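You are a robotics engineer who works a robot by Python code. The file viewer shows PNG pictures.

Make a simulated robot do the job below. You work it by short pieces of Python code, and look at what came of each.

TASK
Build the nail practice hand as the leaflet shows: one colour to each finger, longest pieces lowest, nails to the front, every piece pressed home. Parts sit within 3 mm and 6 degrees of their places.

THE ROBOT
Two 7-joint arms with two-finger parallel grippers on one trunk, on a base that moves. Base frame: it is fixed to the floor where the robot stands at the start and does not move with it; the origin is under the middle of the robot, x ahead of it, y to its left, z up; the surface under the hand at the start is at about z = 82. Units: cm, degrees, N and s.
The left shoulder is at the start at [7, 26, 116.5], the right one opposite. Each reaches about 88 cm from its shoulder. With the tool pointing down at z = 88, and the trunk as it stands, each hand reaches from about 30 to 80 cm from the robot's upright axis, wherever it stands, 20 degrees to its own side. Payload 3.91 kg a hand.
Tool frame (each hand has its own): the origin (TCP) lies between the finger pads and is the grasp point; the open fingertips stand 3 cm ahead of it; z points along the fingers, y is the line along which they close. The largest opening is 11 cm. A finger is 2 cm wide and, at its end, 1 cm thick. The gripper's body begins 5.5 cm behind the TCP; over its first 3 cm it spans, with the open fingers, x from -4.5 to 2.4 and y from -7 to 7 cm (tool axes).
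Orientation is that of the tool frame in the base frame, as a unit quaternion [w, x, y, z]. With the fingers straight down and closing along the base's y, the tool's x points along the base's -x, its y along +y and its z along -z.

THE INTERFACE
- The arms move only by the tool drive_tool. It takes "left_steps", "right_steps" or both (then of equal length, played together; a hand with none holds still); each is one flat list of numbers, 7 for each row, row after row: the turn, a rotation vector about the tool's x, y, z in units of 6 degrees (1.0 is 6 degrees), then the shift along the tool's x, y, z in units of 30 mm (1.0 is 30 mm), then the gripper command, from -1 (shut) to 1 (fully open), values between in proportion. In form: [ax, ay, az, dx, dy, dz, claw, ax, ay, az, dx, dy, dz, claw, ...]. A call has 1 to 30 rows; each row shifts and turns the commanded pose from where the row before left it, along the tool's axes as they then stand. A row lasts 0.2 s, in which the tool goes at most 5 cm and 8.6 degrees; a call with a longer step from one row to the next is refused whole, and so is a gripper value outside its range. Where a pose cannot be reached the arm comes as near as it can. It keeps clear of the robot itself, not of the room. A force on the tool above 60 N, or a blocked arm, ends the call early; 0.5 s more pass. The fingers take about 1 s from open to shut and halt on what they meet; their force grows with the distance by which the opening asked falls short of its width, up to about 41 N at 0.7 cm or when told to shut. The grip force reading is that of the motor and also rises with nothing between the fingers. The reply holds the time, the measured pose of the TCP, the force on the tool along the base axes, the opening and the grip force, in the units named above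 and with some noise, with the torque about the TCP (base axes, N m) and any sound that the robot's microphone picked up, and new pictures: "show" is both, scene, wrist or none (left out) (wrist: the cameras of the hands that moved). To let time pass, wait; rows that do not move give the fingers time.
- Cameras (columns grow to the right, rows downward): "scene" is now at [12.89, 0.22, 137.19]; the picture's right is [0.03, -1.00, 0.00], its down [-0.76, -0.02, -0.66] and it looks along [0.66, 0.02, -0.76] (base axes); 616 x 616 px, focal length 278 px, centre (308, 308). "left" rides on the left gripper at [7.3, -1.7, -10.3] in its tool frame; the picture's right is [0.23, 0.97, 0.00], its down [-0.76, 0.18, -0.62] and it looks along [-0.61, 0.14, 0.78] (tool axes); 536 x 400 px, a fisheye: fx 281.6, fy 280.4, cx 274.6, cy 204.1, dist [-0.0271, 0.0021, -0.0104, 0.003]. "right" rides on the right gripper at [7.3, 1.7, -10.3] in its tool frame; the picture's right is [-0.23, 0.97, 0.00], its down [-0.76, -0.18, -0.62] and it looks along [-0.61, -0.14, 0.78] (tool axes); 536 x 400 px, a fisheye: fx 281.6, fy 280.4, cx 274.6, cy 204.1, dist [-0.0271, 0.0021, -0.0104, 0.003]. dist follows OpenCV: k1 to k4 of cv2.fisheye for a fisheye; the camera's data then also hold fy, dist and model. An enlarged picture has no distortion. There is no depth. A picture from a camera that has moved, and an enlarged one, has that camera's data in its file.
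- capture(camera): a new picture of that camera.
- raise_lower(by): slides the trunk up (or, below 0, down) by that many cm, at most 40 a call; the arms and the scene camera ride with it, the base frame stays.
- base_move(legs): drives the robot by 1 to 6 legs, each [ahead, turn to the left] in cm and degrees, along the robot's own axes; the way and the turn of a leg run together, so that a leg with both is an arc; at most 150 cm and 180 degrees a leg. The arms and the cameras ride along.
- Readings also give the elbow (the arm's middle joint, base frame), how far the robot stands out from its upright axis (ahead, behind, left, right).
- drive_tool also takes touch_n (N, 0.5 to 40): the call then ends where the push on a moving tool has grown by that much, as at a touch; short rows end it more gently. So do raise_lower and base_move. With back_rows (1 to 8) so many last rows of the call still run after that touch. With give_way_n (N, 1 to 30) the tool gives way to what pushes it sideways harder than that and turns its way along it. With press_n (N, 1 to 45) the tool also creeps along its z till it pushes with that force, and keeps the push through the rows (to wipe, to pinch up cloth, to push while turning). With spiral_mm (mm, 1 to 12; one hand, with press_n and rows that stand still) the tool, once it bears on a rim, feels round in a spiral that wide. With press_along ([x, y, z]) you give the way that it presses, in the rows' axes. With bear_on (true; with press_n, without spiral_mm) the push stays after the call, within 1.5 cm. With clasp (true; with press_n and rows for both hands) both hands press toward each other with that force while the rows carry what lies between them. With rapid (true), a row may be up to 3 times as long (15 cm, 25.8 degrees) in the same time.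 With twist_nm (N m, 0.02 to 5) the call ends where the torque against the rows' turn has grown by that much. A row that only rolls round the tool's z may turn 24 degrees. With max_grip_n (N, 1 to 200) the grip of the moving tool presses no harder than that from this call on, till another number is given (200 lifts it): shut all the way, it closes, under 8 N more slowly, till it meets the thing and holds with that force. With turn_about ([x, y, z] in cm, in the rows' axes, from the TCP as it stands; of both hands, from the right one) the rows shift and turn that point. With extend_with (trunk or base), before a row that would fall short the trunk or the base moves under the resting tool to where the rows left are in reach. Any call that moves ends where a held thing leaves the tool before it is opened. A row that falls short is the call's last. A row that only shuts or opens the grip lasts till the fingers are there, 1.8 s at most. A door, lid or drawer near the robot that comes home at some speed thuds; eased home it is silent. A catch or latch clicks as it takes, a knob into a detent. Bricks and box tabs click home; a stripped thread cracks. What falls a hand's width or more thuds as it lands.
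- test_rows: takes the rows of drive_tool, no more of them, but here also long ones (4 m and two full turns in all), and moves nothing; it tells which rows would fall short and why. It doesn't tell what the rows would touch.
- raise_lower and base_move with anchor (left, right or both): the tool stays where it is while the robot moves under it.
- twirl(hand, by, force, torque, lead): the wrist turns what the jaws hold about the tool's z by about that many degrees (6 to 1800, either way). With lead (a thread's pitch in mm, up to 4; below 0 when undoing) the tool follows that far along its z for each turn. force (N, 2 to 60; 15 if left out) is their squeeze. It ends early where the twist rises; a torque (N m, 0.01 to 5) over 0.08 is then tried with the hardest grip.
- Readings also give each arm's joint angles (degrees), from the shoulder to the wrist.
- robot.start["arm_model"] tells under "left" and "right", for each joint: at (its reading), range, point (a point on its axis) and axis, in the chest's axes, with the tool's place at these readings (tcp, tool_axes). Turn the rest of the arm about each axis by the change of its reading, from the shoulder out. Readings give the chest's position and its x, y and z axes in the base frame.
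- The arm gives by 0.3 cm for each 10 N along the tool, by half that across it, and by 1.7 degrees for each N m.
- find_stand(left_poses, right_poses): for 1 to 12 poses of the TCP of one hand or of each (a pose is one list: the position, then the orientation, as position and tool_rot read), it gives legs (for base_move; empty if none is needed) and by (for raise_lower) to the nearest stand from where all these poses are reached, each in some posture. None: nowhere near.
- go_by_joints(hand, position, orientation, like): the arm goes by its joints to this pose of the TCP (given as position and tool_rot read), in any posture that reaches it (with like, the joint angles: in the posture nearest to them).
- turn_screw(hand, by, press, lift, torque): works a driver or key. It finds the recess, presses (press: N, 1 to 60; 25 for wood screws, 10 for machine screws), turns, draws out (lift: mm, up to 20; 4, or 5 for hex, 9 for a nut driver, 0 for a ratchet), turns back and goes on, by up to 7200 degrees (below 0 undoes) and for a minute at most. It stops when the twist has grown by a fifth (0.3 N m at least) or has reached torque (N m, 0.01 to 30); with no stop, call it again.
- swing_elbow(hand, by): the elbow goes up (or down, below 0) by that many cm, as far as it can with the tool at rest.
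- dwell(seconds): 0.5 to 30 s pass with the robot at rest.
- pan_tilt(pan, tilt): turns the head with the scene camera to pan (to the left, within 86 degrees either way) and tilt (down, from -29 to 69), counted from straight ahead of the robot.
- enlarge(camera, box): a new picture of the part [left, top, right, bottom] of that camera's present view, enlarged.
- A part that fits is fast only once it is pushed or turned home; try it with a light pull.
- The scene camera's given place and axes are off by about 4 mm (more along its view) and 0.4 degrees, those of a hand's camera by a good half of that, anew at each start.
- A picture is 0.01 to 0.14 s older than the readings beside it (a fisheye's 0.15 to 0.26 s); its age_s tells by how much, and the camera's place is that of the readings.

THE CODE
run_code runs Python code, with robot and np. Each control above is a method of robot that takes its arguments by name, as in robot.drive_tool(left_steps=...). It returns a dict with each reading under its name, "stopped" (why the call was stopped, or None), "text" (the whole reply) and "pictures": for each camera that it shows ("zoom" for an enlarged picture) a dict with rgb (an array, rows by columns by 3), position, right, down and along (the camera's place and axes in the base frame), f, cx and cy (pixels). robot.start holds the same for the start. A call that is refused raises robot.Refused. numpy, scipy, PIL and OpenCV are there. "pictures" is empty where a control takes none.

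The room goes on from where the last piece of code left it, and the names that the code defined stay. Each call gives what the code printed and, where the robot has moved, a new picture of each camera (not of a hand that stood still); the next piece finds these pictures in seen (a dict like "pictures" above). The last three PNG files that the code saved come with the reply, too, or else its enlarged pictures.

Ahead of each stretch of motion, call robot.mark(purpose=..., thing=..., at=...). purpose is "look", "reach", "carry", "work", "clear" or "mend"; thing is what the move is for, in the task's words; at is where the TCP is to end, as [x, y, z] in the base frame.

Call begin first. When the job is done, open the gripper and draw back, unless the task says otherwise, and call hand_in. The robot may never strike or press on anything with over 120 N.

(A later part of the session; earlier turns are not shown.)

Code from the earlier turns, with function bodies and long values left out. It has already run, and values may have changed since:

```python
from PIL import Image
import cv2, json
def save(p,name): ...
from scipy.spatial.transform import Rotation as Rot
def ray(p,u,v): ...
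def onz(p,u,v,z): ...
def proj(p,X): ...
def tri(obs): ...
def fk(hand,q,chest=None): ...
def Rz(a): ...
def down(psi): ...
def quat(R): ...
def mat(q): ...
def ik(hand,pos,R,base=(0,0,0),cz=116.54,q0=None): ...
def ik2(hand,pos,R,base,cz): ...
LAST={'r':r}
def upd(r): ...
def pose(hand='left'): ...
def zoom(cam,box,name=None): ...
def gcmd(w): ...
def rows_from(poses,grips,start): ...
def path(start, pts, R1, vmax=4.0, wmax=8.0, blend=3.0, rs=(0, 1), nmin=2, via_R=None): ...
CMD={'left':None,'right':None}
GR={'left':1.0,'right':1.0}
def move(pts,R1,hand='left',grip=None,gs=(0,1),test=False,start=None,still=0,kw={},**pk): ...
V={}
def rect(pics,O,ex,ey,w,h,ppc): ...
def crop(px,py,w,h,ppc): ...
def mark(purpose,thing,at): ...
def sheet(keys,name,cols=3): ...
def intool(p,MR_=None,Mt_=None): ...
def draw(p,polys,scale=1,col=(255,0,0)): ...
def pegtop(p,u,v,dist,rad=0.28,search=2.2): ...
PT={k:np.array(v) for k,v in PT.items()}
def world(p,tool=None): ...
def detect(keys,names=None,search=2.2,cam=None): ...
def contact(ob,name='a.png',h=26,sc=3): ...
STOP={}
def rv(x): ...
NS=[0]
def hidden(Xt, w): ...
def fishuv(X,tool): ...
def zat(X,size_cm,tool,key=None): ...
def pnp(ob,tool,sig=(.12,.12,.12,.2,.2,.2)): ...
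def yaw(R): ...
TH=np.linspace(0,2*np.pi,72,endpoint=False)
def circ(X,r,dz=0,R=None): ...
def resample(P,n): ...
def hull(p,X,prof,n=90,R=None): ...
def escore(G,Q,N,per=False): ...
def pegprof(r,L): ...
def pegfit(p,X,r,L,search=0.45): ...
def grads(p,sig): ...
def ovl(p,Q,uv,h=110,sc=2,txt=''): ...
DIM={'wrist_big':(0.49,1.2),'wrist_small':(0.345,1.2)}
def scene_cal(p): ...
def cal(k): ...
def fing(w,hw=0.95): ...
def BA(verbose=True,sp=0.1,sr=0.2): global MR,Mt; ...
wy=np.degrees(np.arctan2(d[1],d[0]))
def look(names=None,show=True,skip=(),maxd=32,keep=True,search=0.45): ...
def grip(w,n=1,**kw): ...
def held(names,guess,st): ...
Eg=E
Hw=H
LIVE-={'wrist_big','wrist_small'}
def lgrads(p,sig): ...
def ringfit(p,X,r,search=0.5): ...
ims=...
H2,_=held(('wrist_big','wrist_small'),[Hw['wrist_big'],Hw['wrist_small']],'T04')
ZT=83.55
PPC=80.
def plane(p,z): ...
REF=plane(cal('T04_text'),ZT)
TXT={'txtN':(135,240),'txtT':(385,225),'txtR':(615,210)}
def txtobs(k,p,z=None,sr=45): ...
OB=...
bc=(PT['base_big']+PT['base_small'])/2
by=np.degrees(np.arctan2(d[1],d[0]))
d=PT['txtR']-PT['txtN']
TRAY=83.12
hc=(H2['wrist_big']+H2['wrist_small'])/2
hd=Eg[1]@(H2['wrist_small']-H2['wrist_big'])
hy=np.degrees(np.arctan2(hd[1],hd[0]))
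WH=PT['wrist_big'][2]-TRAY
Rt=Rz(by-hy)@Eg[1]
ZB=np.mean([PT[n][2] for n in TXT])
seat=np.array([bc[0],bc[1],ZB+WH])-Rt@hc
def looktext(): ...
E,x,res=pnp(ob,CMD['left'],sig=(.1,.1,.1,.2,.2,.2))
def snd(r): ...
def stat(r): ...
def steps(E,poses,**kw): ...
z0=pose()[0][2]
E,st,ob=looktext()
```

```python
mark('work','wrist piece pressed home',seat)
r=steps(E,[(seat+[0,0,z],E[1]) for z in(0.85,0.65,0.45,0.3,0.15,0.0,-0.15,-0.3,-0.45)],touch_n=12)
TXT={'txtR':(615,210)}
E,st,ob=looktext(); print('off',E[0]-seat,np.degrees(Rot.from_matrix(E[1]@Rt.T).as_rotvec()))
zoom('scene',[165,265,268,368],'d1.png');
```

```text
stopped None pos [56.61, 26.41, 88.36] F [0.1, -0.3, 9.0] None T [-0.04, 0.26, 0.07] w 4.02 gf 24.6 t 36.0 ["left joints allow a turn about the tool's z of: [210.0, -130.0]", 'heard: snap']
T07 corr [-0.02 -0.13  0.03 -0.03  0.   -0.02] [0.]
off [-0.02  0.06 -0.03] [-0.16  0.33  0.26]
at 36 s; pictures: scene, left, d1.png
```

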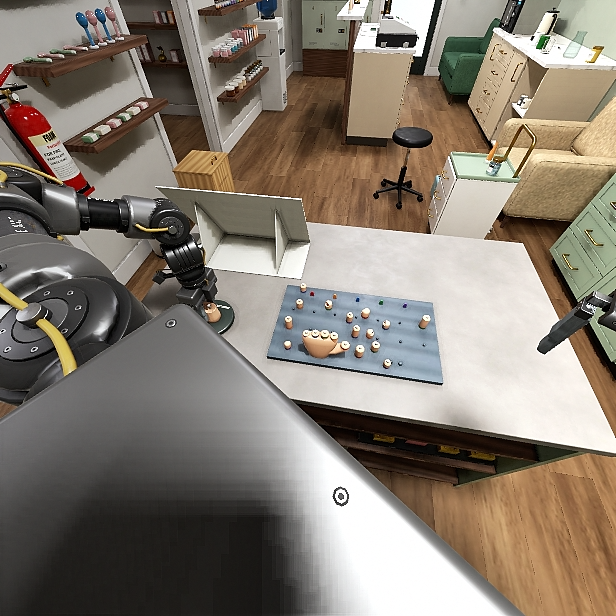

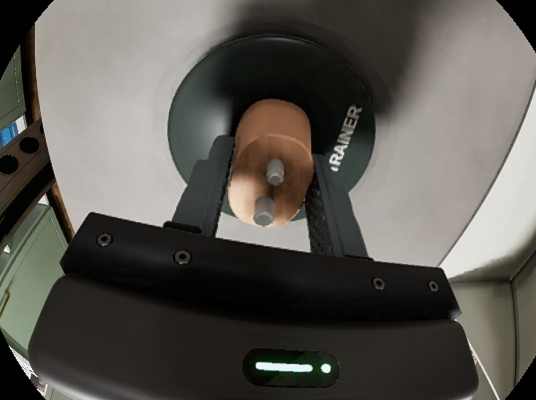

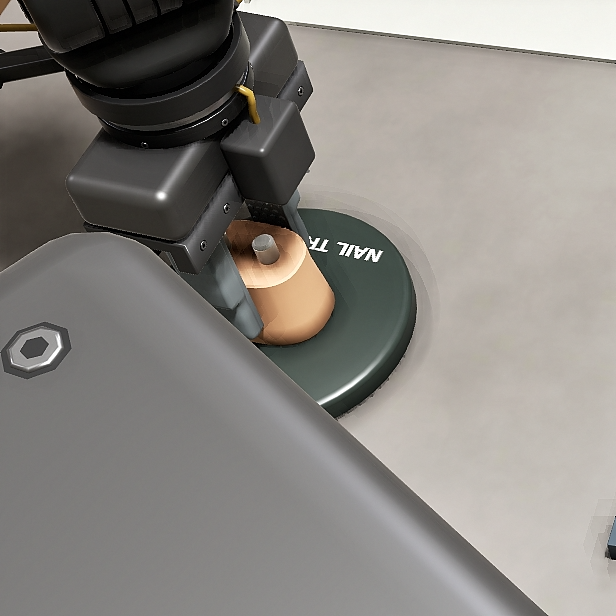

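```python
H3,_=held(('wrist_big','wrist_small'),[Hw['wrist_big'],Hw['wrist_small']],st); print({n:E[0]+E[1]@H3[n] for n in H3})
for n in('big','small'):
    PT['w_'+n]=np.r_[PT['base_'+n][:2],ZB+WH]; DIM['w_'+n]=DIM['wrist_'+n]
for n in PT: print(n,PT[n])
K=np.array([PT['k_'+c] for c in('purple','blue','green','orange','red')]); pc=K[:4].mean(0); d=np.linalg.svd(K[:,:2]-K[:,:2].mean(0))[2][0]; d*=np.sign(d[1]); py=np.degrees(np.arctan2(d[1],d[0])); print(pc,py,(K[:,:2]-pc[:2])@np.array([d,[d[1],-d[0]]]).T)
def oval(c,yaw_,a,b,n=2.5):
    t=np.r_[TH,0]; P=np.c_[a*np.sign(np.cos(t))*np.abs(np.cos(t))**(2/n),b*np.sign(np.sin(t))*np.abs(np.sin(t))**(2/n),0*t]; return P@Rz(yaw_).T+c
wc=(PT['wrist_small']+PT['wrist_big'])/2
sheet([draw(cal('T01_w'),[oval(wc-[0,0,1.15],wy,2.7,1.85)],1.3),draw(cal('m2'),[oval([pc[0],pc[1],TRAY],py,2.7,1.85)],1.3),draw(cal('s1'),[oval([pc[0],pc[1],TRAY],py,2.7,1.85)],1.13)],'d1.png')
mark('clear','wrist piece',E[0]+[0,0,8])
r=grip(5.6)
mark('reach','palm',[pc[0],pc[1],89.2])
r=move([E[0]+[0,-0.0,9],[pc[0],pc[1],99.5],[pc[0],pc[1],96]],down(py-180),start=(E[0]-[0,0,0.3],E[1]),blend=[4,3])
E,st=look()
```

```text
{'wrist_big': array([56.64, 25.33, 89.24]), 'wrist_small': array([56.5 , 27.65, 89.26])}
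blue_mid [74.17  3.64 86.68]
orange_mid [67.85  2.79 86.52]
orange_prox [60.09  3.37 87.93]
purple_prox [ 66.89 -12.47  87.12]
blue_prox [ 62.49 -15.05  87.92]
red_prox [ 57.27 -17.16  86.9 ]
green_mid [ 59.74 -20.89  86.69]
purple_mid [ 55.82 -24.49  86.08]
green_prox [ 71.14 -32.67  88.14]
wrist_big [61.11 -2.79 88.78]
wrist_small [63.32 -2.19 88.8 ]
k_purple [54.28 -3.71 92.49]
k_blue [54.56 -5.89 93.18]
k_green [54.85 -8.17 93.56]
k_orange [ 55.14 -10.4   93.16]
k_red [ 55.56 -13.32  89.66]
base_big [56.64 25.29 84.61]
base_small [56.51 27.59 84.64]
txtN [60.98 23.71 83.61]
txtT [60.79 26.81 83.62]
txtR [60.6  29.66 83.62]
w_big [56.64 25.29 89.28]
w_small [56.51 27.59 89.28]
[54.71 -7.04 93.1 ] 97.56565737284694 [[ 3.36  0.01]
 [ 1.16  0.01]
 [-1.14 -0.01]
 [-3.38 -0.01]
 [-6.34  0.02]]
grip None w 5.63 gf 0.1 F [0.6, -0.2, -0.2] pos [56.66, 26.43, 88.34] []
n 12 stopped None pos [54.7  -6.89 95.94] err [-0.01  0.15 -0.06] rot err [ 0.01 -0.16 -0.19] F [0.8, -0.2, -0.2] w 5.63 q [98.9, 41.6, -117.1, 131.0, -69.6, -8.6, 118.4]
T08 corr [-0.01 -0.19 -0.21  0.26 -0.3   0.03] {'blue_mid': 0.031, 'k_blue': 0.007, 'k_green': 0.014, 'k_orange': 0.008, 'k_purple': 0.009, 'k_red': 0.076, 'orange_mid': 0.015, 'orange_prox': 0.016, 'red_prox': 0.323}
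at 40 s; pictures: scene, left, marks_T08.png
```

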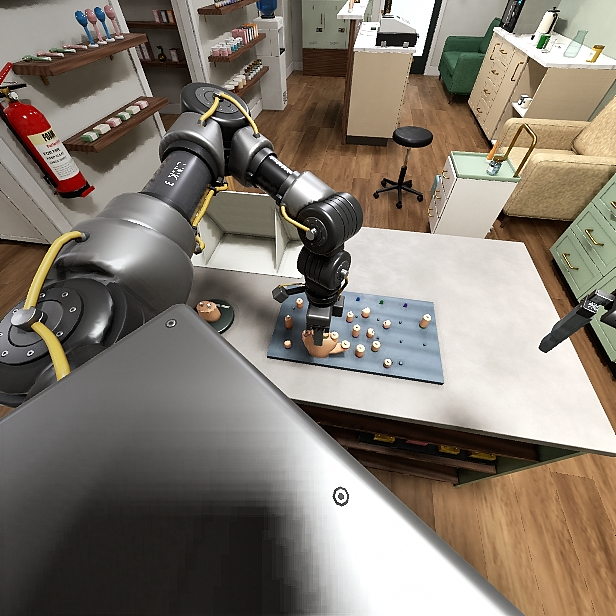

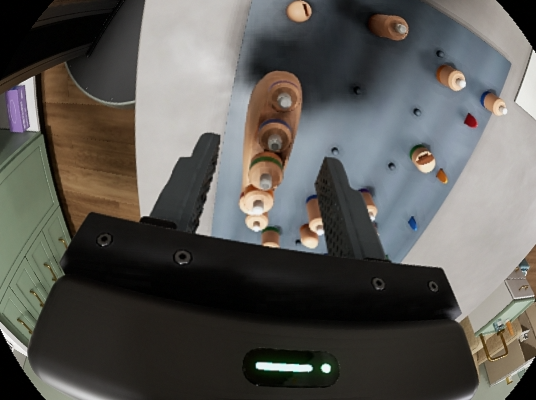

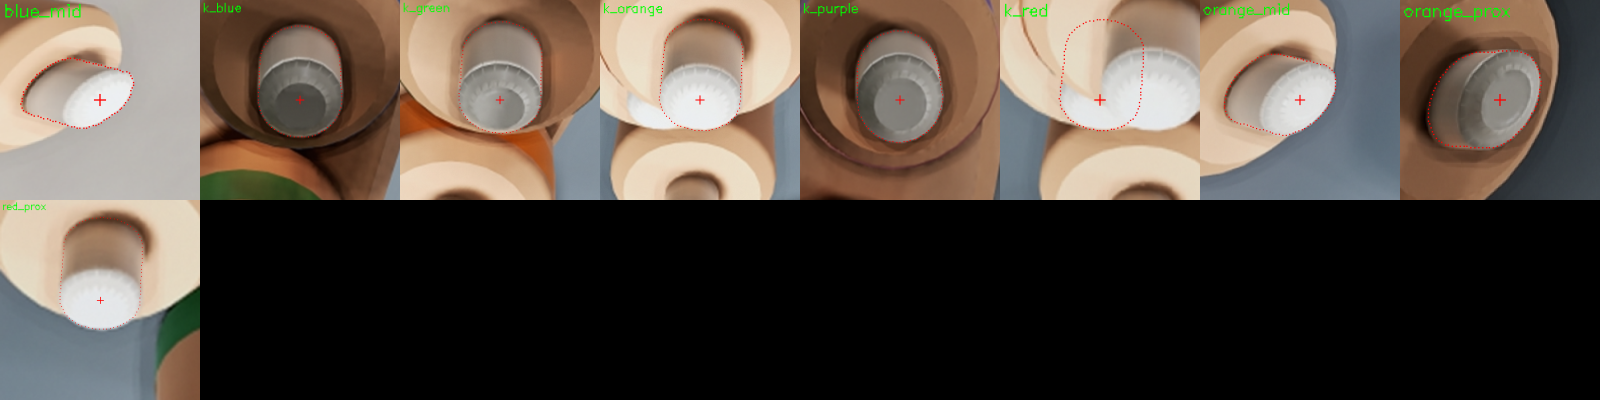

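```python
OB=[o for o in OB if o[0]!='T08_k_red']
uv,s,Q=pegfit(cal('T08_red_prox'),PT['red_prox'],0.345,0.8,0.5); OB.append(('T08_red_prox','red_prox',uv[0],uv[1]))
BA(sp=0.16,sr=0.2); print(PT['red_prox'])
K=np.array([PT['k_'+c] for c in('purple','blue','green','orange','red')]); pc=K[:4].mean(0); d=np.linalg.svd(K[:,:2]-K[:,:2].mean(0))[2][0]; d*=np.sign(d[1]); py=np.degrees(np.arctan2(d[1],d[0])); print(pc,py)
X,_=tri([(cal('m6'),486.5,285),(cal('l5'),483,121.5),(cal('s2'),545.5,136)]); print(X); TRAY=X[2]
wc=(PT['wrist_small']+PT['wrist_big'])/2
NI=[0]
def show(ims,cols=3): NI[0]+=1; sheet(ims,'v%03d.png'%NI[0],cols)
show([draw(cal('T01_w'),[oval(wc-[0,0,1.15],wy,2.7,1.85)],1.3),draw(cal('m2'),[oval([pc[0],pc[1],TRAY],py,2.7,1.85)],1.3),draw(cal('s1'),[oval([pc[0],pc[1],TRAY],py,2.7,1.85)],1.13)])
```

```text
Mt [  7.55  -1.52 -10.54] sd [0.04 0.03 0.09] rot [ 0.03  0.08 -0.21] [0.1  0.13 0.06] {'hw': np.float64(0.9691427478693817), 'dy': np.float64(0.11935536575092572), 'tip': np.float64(3.0486639044200126)} scene [-0.01  0.19  0.32  0.37  0.13 -0.16] finger res 0.007721140689960215 [-0.01  0.01 -0.   -0.03 -0.06  0.  ]
stop A [-0.1  -0.   -0.26  0.    0.03 -0.11]
stop B [-0.06 -0.09 -0.05  0.11  0.02  0.19]
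stop C [ 0.3   0.42  0.33  0.21 -0.12 -0.17]
stop T01 [-0.03 -0.04  0.26 -0.15 -0.06  0.13]
stop T02 [-0.11 -0.14 -0.09 -0.11  0.05 -0.05]
stop T04 [-0.02 -0.04 -0.14 -0.03  0.04  0.01]
stop T08 [ 0.01 -0.14 -0.1   0.1  -0.06  0.  ]
cost 28.027557194942023 rms 0.009783824692412622 [('l5', 'purple_prox', 0.027), ('s1', 'blue_mid', 0.026), ('l2', 'wrist_big', 0.023), ('l2', 'wrist_small', 0.021), ('m3', 'purple_prox', 0.02), ('m1', 'wrist_small', 0.018)]
[ 57.03 -17.11  87.47]
[54.72 -7.   93.2 ] 97.61285719774801
[ 81.03 -35.22  83.31]
at 40 s; pictures: none, as the robot has not moved
```

View /workdir/runs/start0/v001.png

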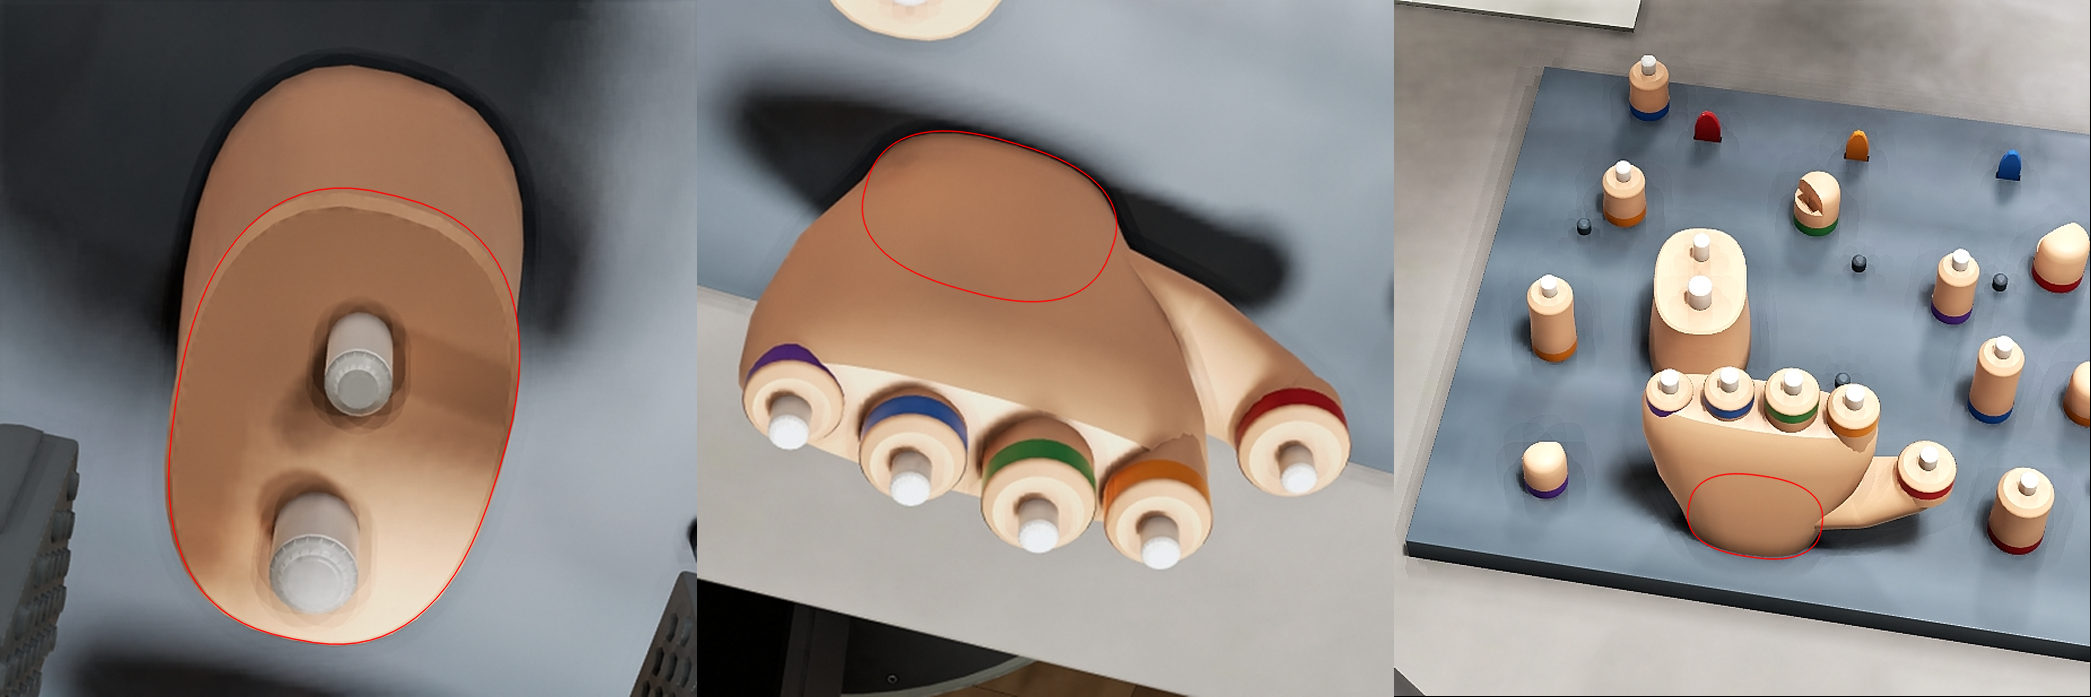

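```python
def show(ims,cols=3):
    NI[0]+=1; n='v%03d.png'%NI[0]; sheet(ims,n,cols); im=Image.open(n)
    if max(im.size)>1980: s=1980/max(im.size); im.resize((int(im.size[0]*s),int(im.size[1]*s)),Image.LANCZOS).save(n)
E=STOP['T08']; print(E[0],np.degrees(Rot.from_matrix(E[1]@down(py-180).T).as_rotvec()))
r=move([[pc[0],pc[1],93],[pc[0],pc[1],89.3]],down(py-180),start=E,vmax=2.5,rs=(0,0.5),blend=1.5)
r=grip(0,max_grip_n=40)
E,st=look(keep=False,skip=('k_red','k_orange','k_green','red_prox'))
print(E[0],np.degrees(Rot.from_matrix(E[1]@down(py-180).T).as_rotvec()))
Eg=E; g=[E[1].T@(PT[n]-E[0]) for n in('k_purple','k_blue')]; Hp,ims=held(('k_purple','k_blue'),g,st); print(g,Hp)
```

```text
[54.71 -7.03 95.84] [ 0.11 -0.22 -0.23]
n 4 stopped None pos [54.91 -7.11 89.16] err [ 0.19 -0.11 -0.14] rot err [-0.08 -0.09  0.25] F [0.9, 0.8, 0.4] w 5.63 q [88.2, 40.4, -118.8, 123.1, -65.0, -17.2, 111.8]
grip None w 3.36 gf 40.7 F [-1.7, -0.1, 1.1] pos [54.86, -7.1, 89.21] []
T09 corr [-0.18  0.03  0.1   0.21 -0.36 -0.13] {'k_blue': 0.02, 'k_purple': 0.011, 'orange_mid': 0.009, 'orange_prox': 0.055}
[54.68 -7.07 89.31] [-0.04 -0.29  0.12]
[array([ 3.42,  0.09, -3.27]), array([ 1.22,  0.08, -3.96])] {'k_purple': array([ 3.43,  0.1 , -3.27]), 'k_blue': array([ 1.21,  0.1 , -3.96])}
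at 42 s; pictures: scene, left, marks_T09.png
```

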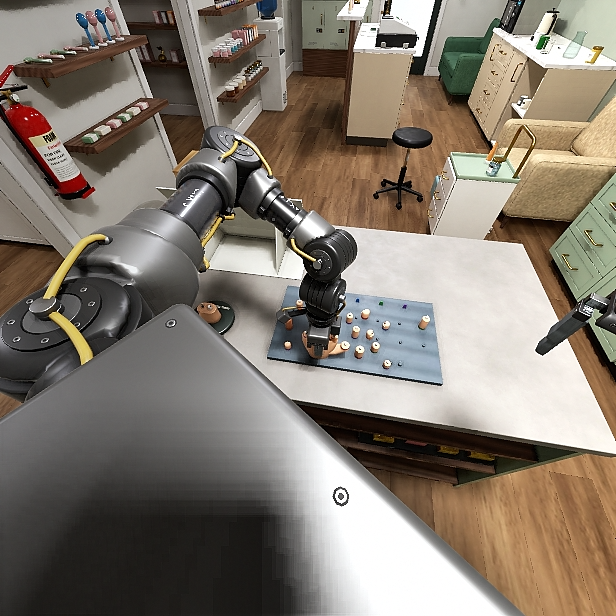

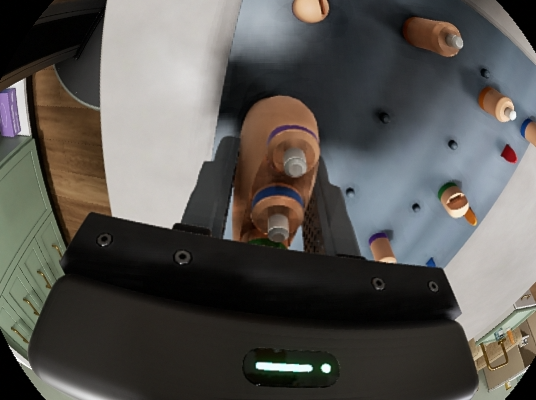

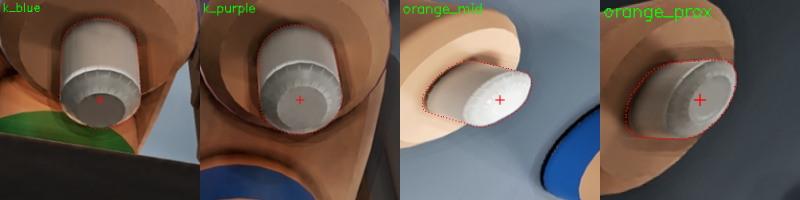

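```python
TXT={'txtN':(135,240),'txtT':(385,225),'txtR':(615,210)}
for n in('big','small'): PT['w_'+n]=np.r_[PT['base_'+n][:2],PT['base_'+n][2]-1.0+PT['wrist_'+n][2]-TRAY]
ZB=np.mean([PT[n][2] for n in TXT]); bc=(PT['base_big']+PT['base_small'])/2; d=PT['base_small']-PT['base_big']; by=np.degrees(np.arctan2(d[1],d[0]))
ZW=PT['w_big'][2]-1.0; print(ZB,ZW,bc,by,PT['w_big'])
foot=Eg[1].T@(np.array([pc[0],pc[1],TRAY])-Eg[0]); print('foot',foot)
Rt=Rz(by-py)@Eg[1]; seat=np.array([bc[0],bc[1],ZW])-Rt@foot; print(seat)
KREL={c:Rz(-py)@(PT['k_'+c]-[pc[0],pc[1],TRAY]) for c in('purple','blue','green','orange','red')}; print(KREL)
LIVE-={'k_'+c for c in KREL}
mark('carry','palm',seat)
r=move([Eg[0]+[0,0,8.5],seat+[0,0,4.2],seat+[0,0,1.8]],Rt,start=Eg,blend=[4.5,2.0],rs=(0.15,0.85))
E,st,ob=looktext(); print('off',E[0]-seat,np.degrees(Rot.from_matrix(E[1]@Rt.T).as_rotvec()))
Hp2,ims=held(('k_purple','k_blue'),[Hp['k_purple'],Hp['k_blue']],st); print(Hp2)
zat(np.r_[bc[:2],ZB],15,E,st+'_base')['stop']=st
sc_=zoom('scene',[160,235,263,338])
show([draw(cal(st+'_base'),[circ(np.r_[bc[:2],ZB-0.3],6.4),oval(np.r_[bc[:2],ZW],by,2.7,1.85)]),V[st+'_text']['rgb'],sc_['rgb']])
```

```text
83.59916437774784 88.15635255636019 [56.55 26.41 84.62] 93.26124468219435 [56.62 25.26 89.16]
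foot [0.08 0.03 6.  ]
[56.5  26.33 94.16]
{'purple': array([ 3.36, -0.01,  9.27]), 'blue': array([ 1.16, -0.  ,  9.97]), 'green': array([-1.14, -0.  , 10.36]), 'orange': array([-3.38,  0.01,  9.96]), 'red': array([-6.34, -0.01,  6.49])}
n 12 stopped None pos [56.95 26.46 95.92] err [ 0.45  0.13 -0.04] rot err [-0.18  0.2   0.11] F [1.1, 0.3, -2.4] w 3.32 q [96.9, 97.8, -111.0, 115.4, -77.4, -6.8, 45.1]
no T10_text txtN 0.22043659
T10 corr [-0.12 -0.12 -0.01 -0.06  0.07 -0.03] [0. 0.]
off [0.33 0.01 1.75] [-0.24  0.27  0.08]
{'k_purple': array([ 3.42,  0.1 , -3.27]), 'k_blue': array([ 1.2 ,  0.1 , -3.96])}
at 48 s; pictures: scene, left, v002.png
```

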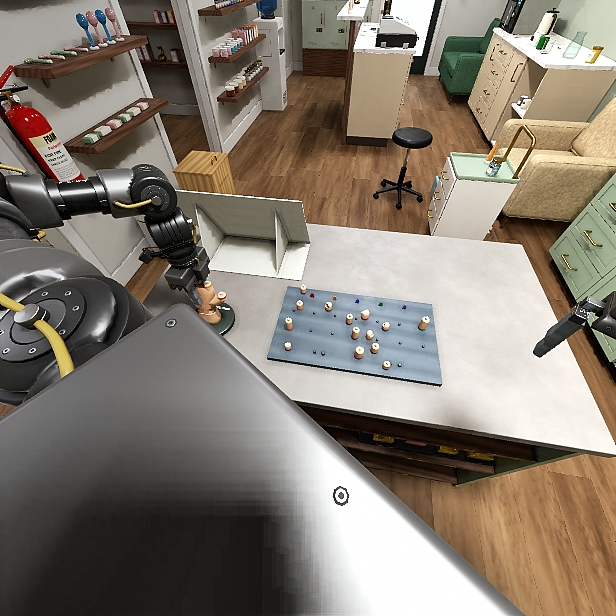

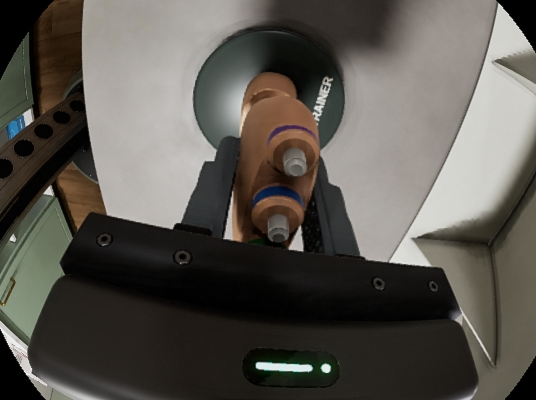

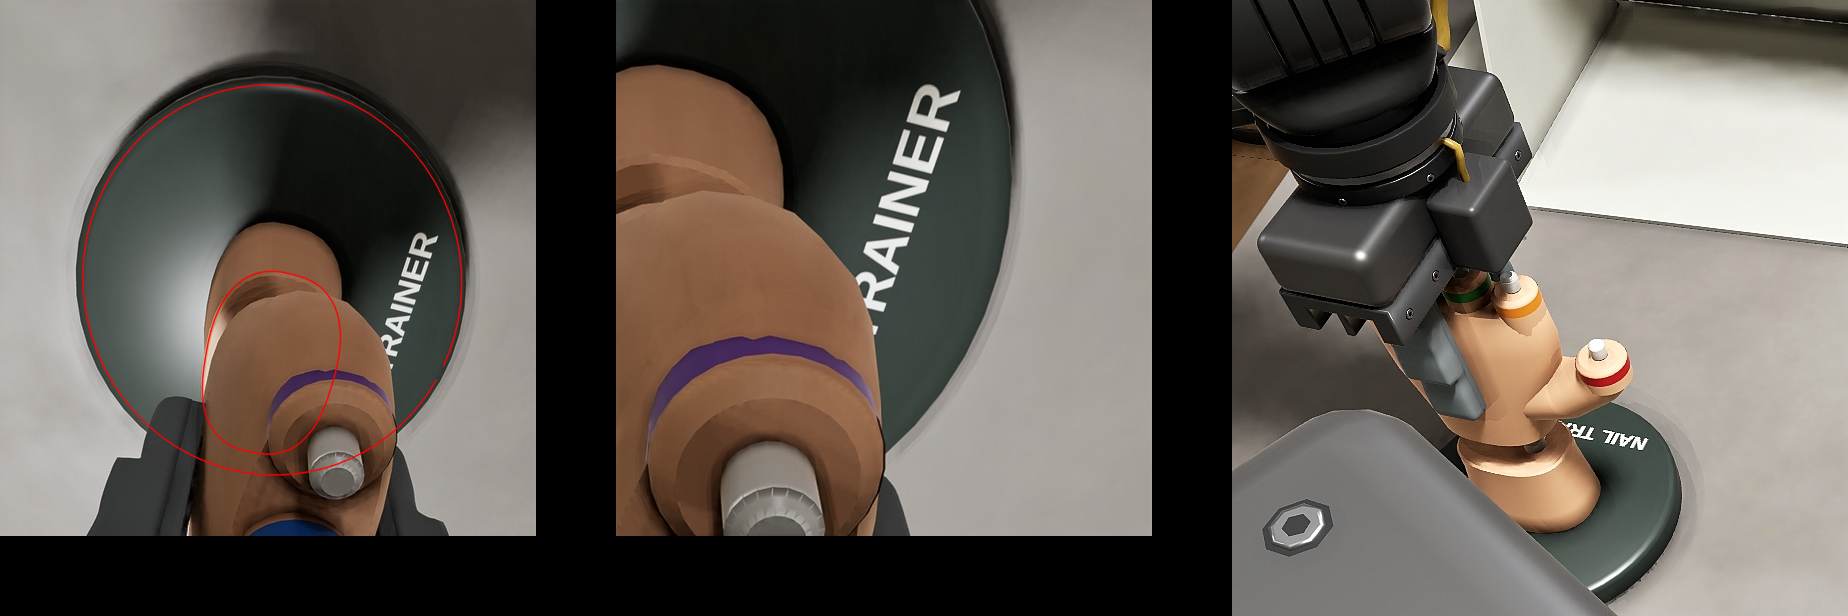

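```python
TXT={'txtT':(385,225),'txtR':(615,210)}
r=steps(E,[(seat+[0.1,0,1.6],Rt),(seat+[0,0,1.4],Rt)])
c=CMD['left']; E,st,ob=looktext(); E,x,res=pnp(ob,c,sig=(.1,.1,.1,.15,.15,.15)); off=E[0]-seat; print('off',off,np.degrees(Rot.from_matrix(E[1]@Rt.T).as_rotvec()))
if np.hypot(*off[:2])<0.2:
    mark('work','palm pressed home',seat)
    r=steps(E,[(seat+[0,0,z],Rt) for z in(1.2,1.0,0.8,0.6,0.4,0.2,0.0,-0.15,-0.3,-0.45)],touch_n=13)
    E,st,ob=looktext(); print('off',E[0]-seat,np.degrees(Rot.from_matrix(E[1]@Rt.T).as_rotvec()))
    show([zoom('scene',[160,235,263,338])['rgb']])
```

```text
stopped None pos [56.48, 26.46, 95.42] F [-1.2, -0.1, -1.5] None T [-0.01, -0.02, -0.01] w 3.32 gf 41.0 t 48.4 ["left joints allow a turn about the tool's z of: [210.0, -120.0]"]
T11 corr [-0.03 -0.12  0.04 -0.07  0.01 -0.03] [0.01 0.  ]
off [-0.01  0.    1.4 ] [ 0.    0.01 -0.  ]
stopped stopped in row 7 (left hand): the force on the tool changed by as much as was asked; the commanded pose now lies on the row's line, as far along as the tool got pos [56.3, 26.6, 95.14] F [0.7, -0.5, 0.2] None T [-0.02, 0.0, 0.0] w 3.32 gf 40.9 t 50.2 ["left joints allow a turn about the tool's z of: [210.0, -120.0]", "stopped in row 7 (left hand): the force on the tool changed by as much as was asked; the commanded pose now lies on the row's line, as far along as the tool got"]
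T12 corr [-0.01 -0.18  0.03 -0.09 -0.   -0.04] [0.   0.01]
off [-0.21  0.09  1.01] [-0.1  -0.28 -0.02]
at 50 s; pictures: scene, left, v003.png
```

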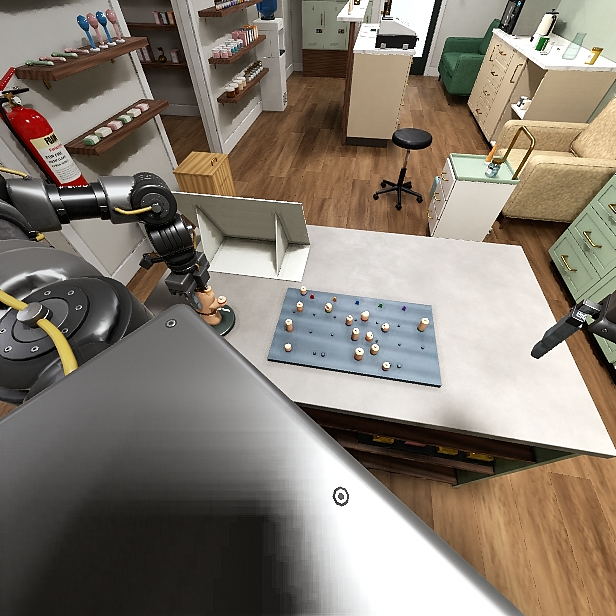

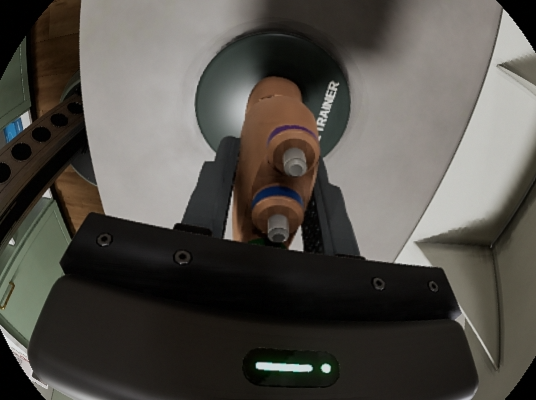

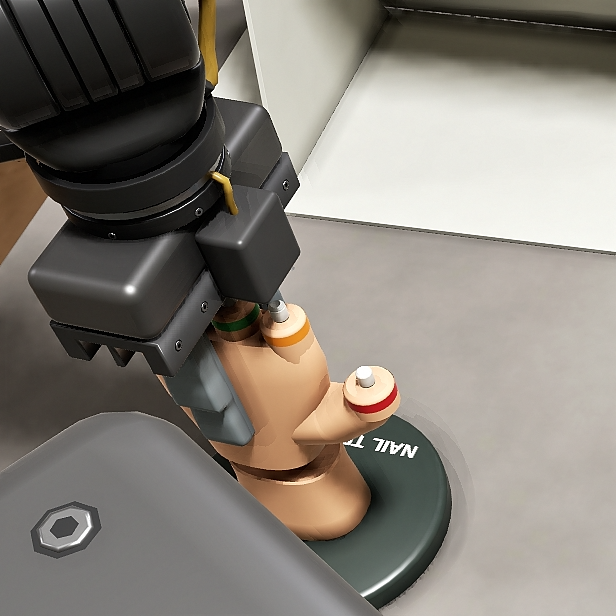

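```python
E0=E; p0=pose()[0]
r=steps(E,[(seat+[0,0,1.03],Rt)]*2)
print('moved',pose()[0]-p0)
E,st,ob=looktext(); off=E[0]-seat; print('off',off,np.degrees(Rot.from_matrix(E[1]@Rt.T).as_rotvec()))
if np.hypot(*off[:2])<0.13:
    r=steps((seat+[0,0,off[2]],Rt),[(seat+[0,0,z],Rt) for z in(0.8,0.6,0.4,0.2,0.0,-0.15,-0.3,-0.45)],touch_n=13)
    E,st,ob=looktext(); print('off',E[0]-seat,np.degrees(Rot.from_matrix(E[1]@Rt.T).as_rotvec()))
    show([zoom('scene',[160,235,263,338])['rgb']])
print(LAST['r']['chest position'],LAST['r']['left_joint angles'])
```

```text
stopped None pos [56.44, 26.55, 95.02] F [0.7, 1.5, -1.7] None T [-0.05, -0.04, 0.0] w 3.32 gf 40.9 t 50.8 ["left joints allow a turn about the tool's z of: [210.0, -120.0]"]
moved [ 0.14 -0.05 -0.12]
T13 corr [ 0.01 -0.21  0.07 -0.11 -0.02 -0.06] [0.01 0.  ]
off [-0.05  0.    0.93] [0.27 0.44 0.13]
stopped None pos [56.39, 26.48, 93.89] F [2.2, 0.2, 8.8] None T [-0.08, -0.02, -0.02] w 3.32 gf 41.0 t 52.7 ["left joints allow a turn about the tool's z of: [210.0, -120.0]", 'heard: snap, pop']
T14 corr [ 0.08 -0.16  0.05 -0.07 -0.05 -0.05] [0.   0.01]
off [-0.03 -0.01 -0.22] [-0.07 -0.49 -0.02]
[7.6, -15.72, 129.46] [93.8, 97.0, -113.7, 114.6, -71.5, -9.0, 44.2]
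at 53 s; pictures: scene, left, v004.png
```

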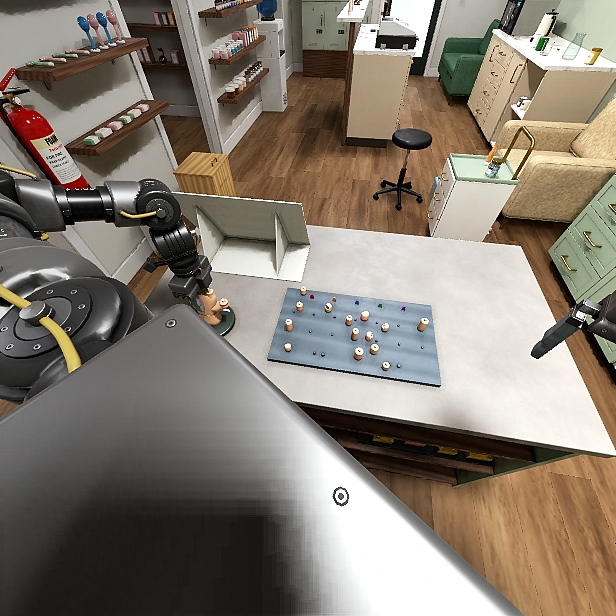

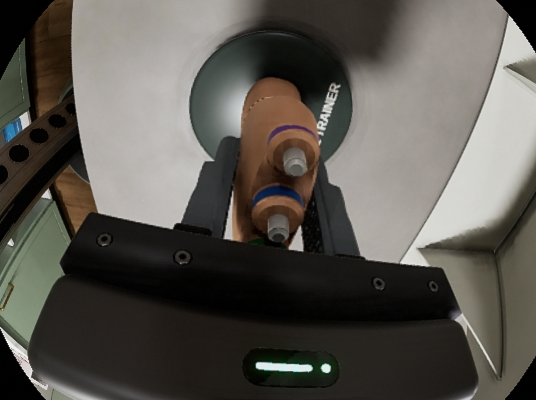

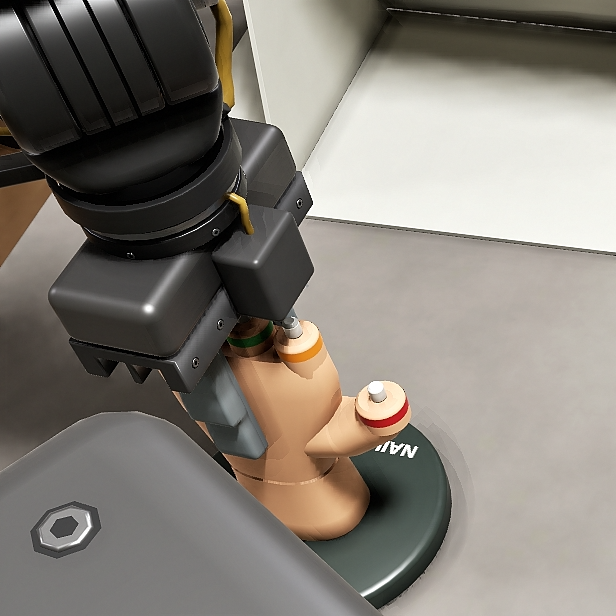

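```python
a=zoom('scene',[190,295,240,345]); b=zoom('left',[230,60,320,150])
Hp3,ims=held(('k_purple','k_blue'),[Hp['k_purple'],Hp['k_blue']],st); print(Hp3)
r=upd(robot.dwell(seconds=0.5)); stat(r)
show([a['rgb'],b['rgb']])
```

```text
{'k_purple': array([ 3.43,  0.1 , -3.27]), 'k_blue': array([ 1.21,  0.1 , -3.96])}
stopped None pos [56.4, 26.48, 93.89] F [1.5, -0.3, 8.5] [1.87, -0.4, 8.61] T [-0.1, -0.03, 0.0] w 3.32 gf 41.0 t 53.2 []
at 53 s; pictures: scene, v005.png
```

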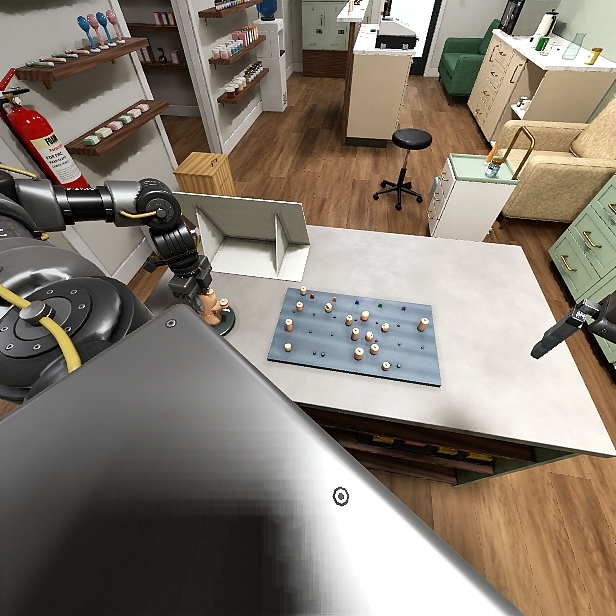

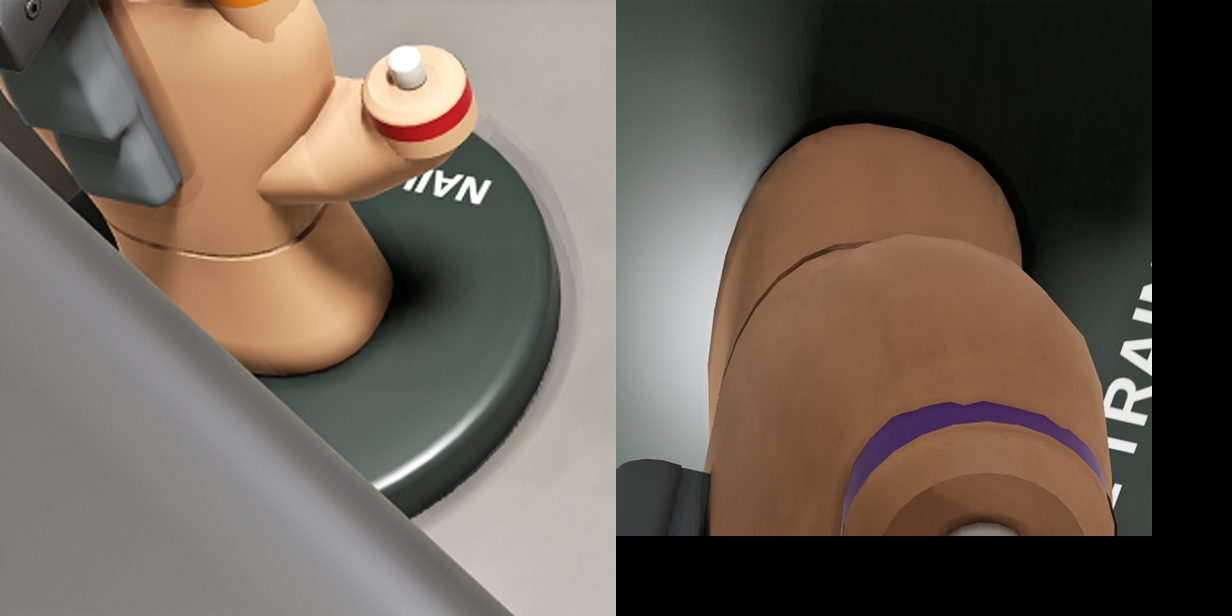

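```python
def dz(zs,**kw):
    rows=[]
    for z in zs: rows+=[0,0,0,0,0,-z/3,GR['left']]
    r=upd(robot.drive_tool(left_steps=rows,**kw)); stat(r); return r
mark('work','palm pressed home',seat)
r=dz([-0.15,-0.15,0,0])
mark('work','palm, light pull to try the joint',seat+[0,0,0.1])
r=dz([0.3,0.25,0.2,0.1,0,0,0])
show([zoom('scene',[190,295,240,345])['rgb'],zoom('left',[230,60,320,150])['rgb']])
```

```text
stopped None pos [56.4, 26.48, 93.89] F [1.3, 0.6, 13.9] [2.06, 1.02, 14.19] T [-0.11, 0.02, -0.03] w 3.32 gf 40.4 t 54.1 ["left joints allow a turn about the tool's z of: [210.0, -120.0]"]
stopped None pos [56.59, 26.33, 94.18] F [0.5, -2.1, -3.2] [1.31, -1.0, -2.59] T [-0.07, -0.16, -0.02] w 3.32 gf 41.1 t 55.6 ["left joints allow a turn about the tool's z of: [210.0, -120.0]"]
at 56 s; pictures: scene, v006.png
```

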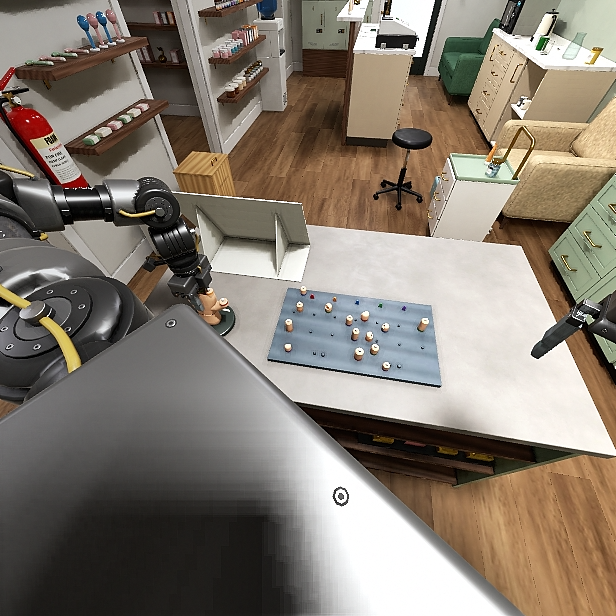

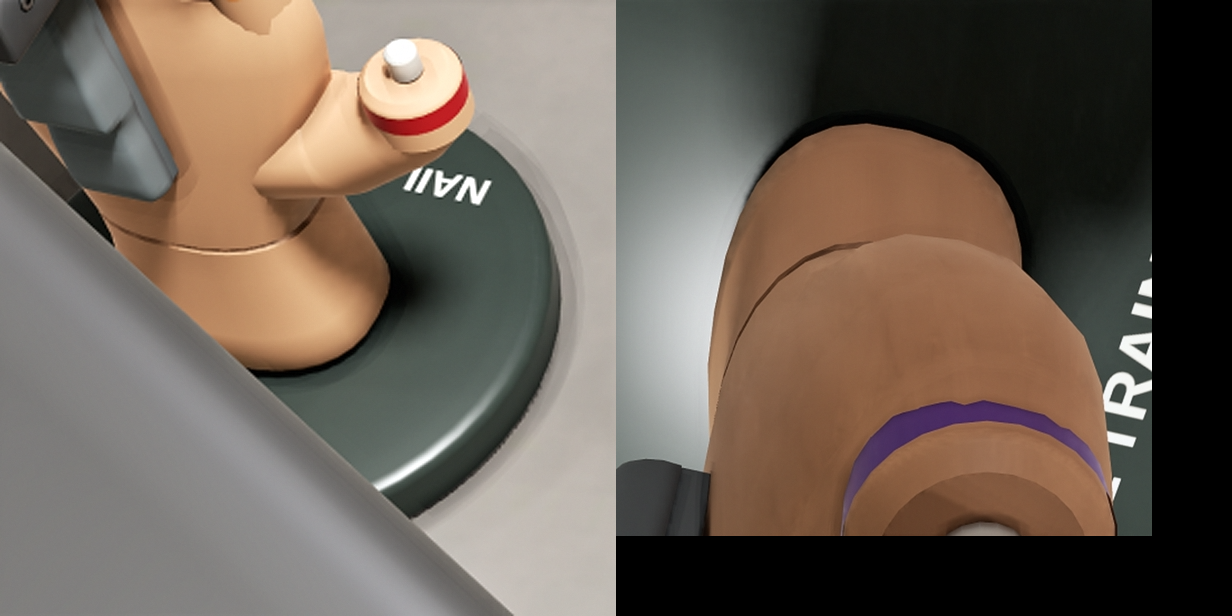

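```python
def dmove(ds,**kw):
    R=pose()[1]; rows=[]
    for d in ds:
        d=list(d)+[0,0,0]; rows+=[float(x) for x in R.T@np.array(d[3:6])/6]+[float(x) for x in R.T@np.array(d[:3])/3]+[GR['left']]
    r=upd(robot.drive_tool(left_steps=rows,**kw)); stat(r); return r
mark('mend','wrist piece pressed home again',seat)
r=dmove([(0.03,-0.02,-0.15),(0,0,-0.15),(0,0,-0.15),(0,0,-0.15),(0,0,-0.1),(0,0,0),(0,0,0),(0,0,0)])
show([zoom('scene',[190,295,240,345])['rgb'],zoom('left',[230,60,320,150])['rgb']])
```

```text
stopped None pos [56.62, 26.42, 94.03] F [2.4, 2.5, 9.4] [2.34, 1.77, 8.8] T [-0.05, -0.11, -0.01] w 3.32 gf 41.1 t 57.3 ["left joints allow a turn about the tool's z of: [210.0, -120.0]"]
at 57 s; pictures: scene, v007.png
```

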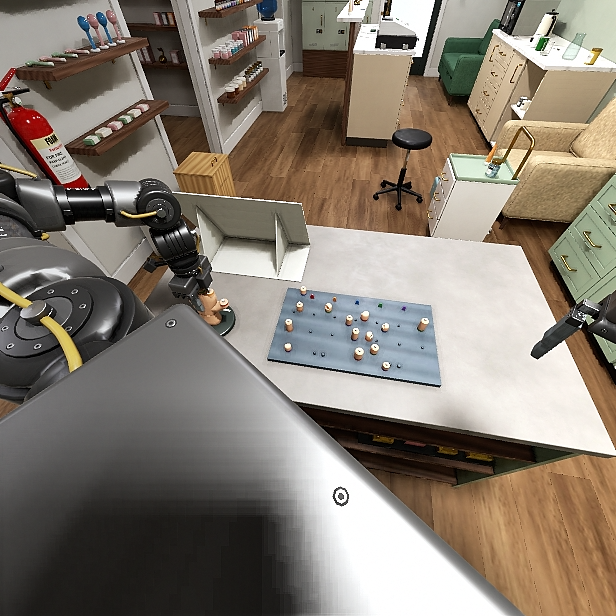

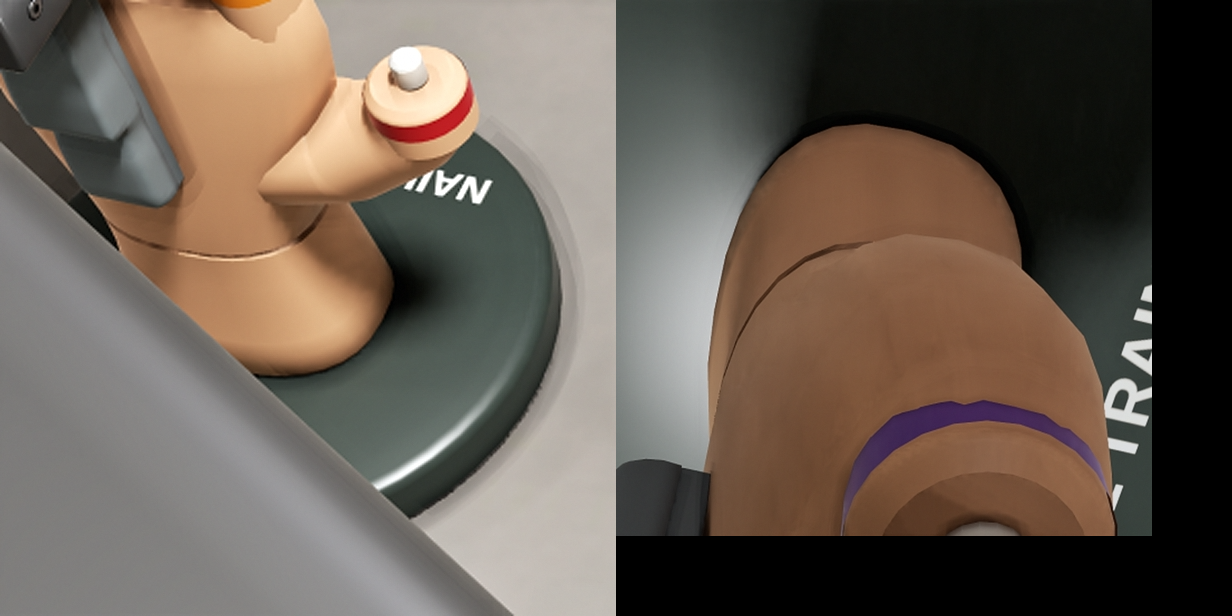

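```python
r=dmove([(0.06,0.05,-0.1)]+[(0,0,-0.12)]*6+[(0,0,0)]*3)
```

```text
stopped None pos [56.64, 26.42, 94.03] F [-0.8, 4.7, 30.2] [-1.42, 4.67, 29.47] T [-0.11, 0.09, -0.02] w 3.32 gf 41.3 t 59.4 ["left joints allow a turn about the tool's z of: [210.0, -120.0]"]
at 59 s; pictures: scene
```

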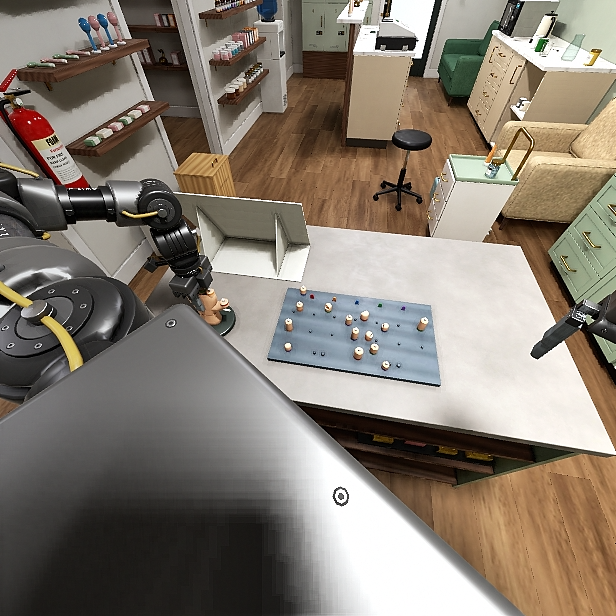

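```python
mark('mend','wrist piece raised to seat it afresh',seat+[0,0,0.6])
r=dmove([(0,0,0.4)]*3+[(0,0,0.25)]*3+[(0,0,0)]*3)
E,st,ob=looktext(); print('off',E[0]-seat,np.degrees(Rot.from_matrix(E[1]@Rt.T).as_rotvec()))
show([zoom('scene',[190,295,240,345])['rgb'],zoom('left',[230,60,320,150])['rgb']])
```

```text
stopped None pos [56.56, 26.43, 94.61] F [-0.3, -1.0, -1.8] [0.19, -1.22, -2.68] T [-0.11, 0.01, -0.03] w 3.32 gf 40.8 t 61.3 ["left joints allow a turn about the tool's z of: [210.0, -120.0]"]
T15 corr [ 0.01 -0.11  0.02 -0.05 -0.01 -0.02] [0. 0.]
off [ 0.07 -0.01  0.47] [ 0.01  0.12 -0.08]
at 61 s; pictures: scene, right, left, v008.png
```

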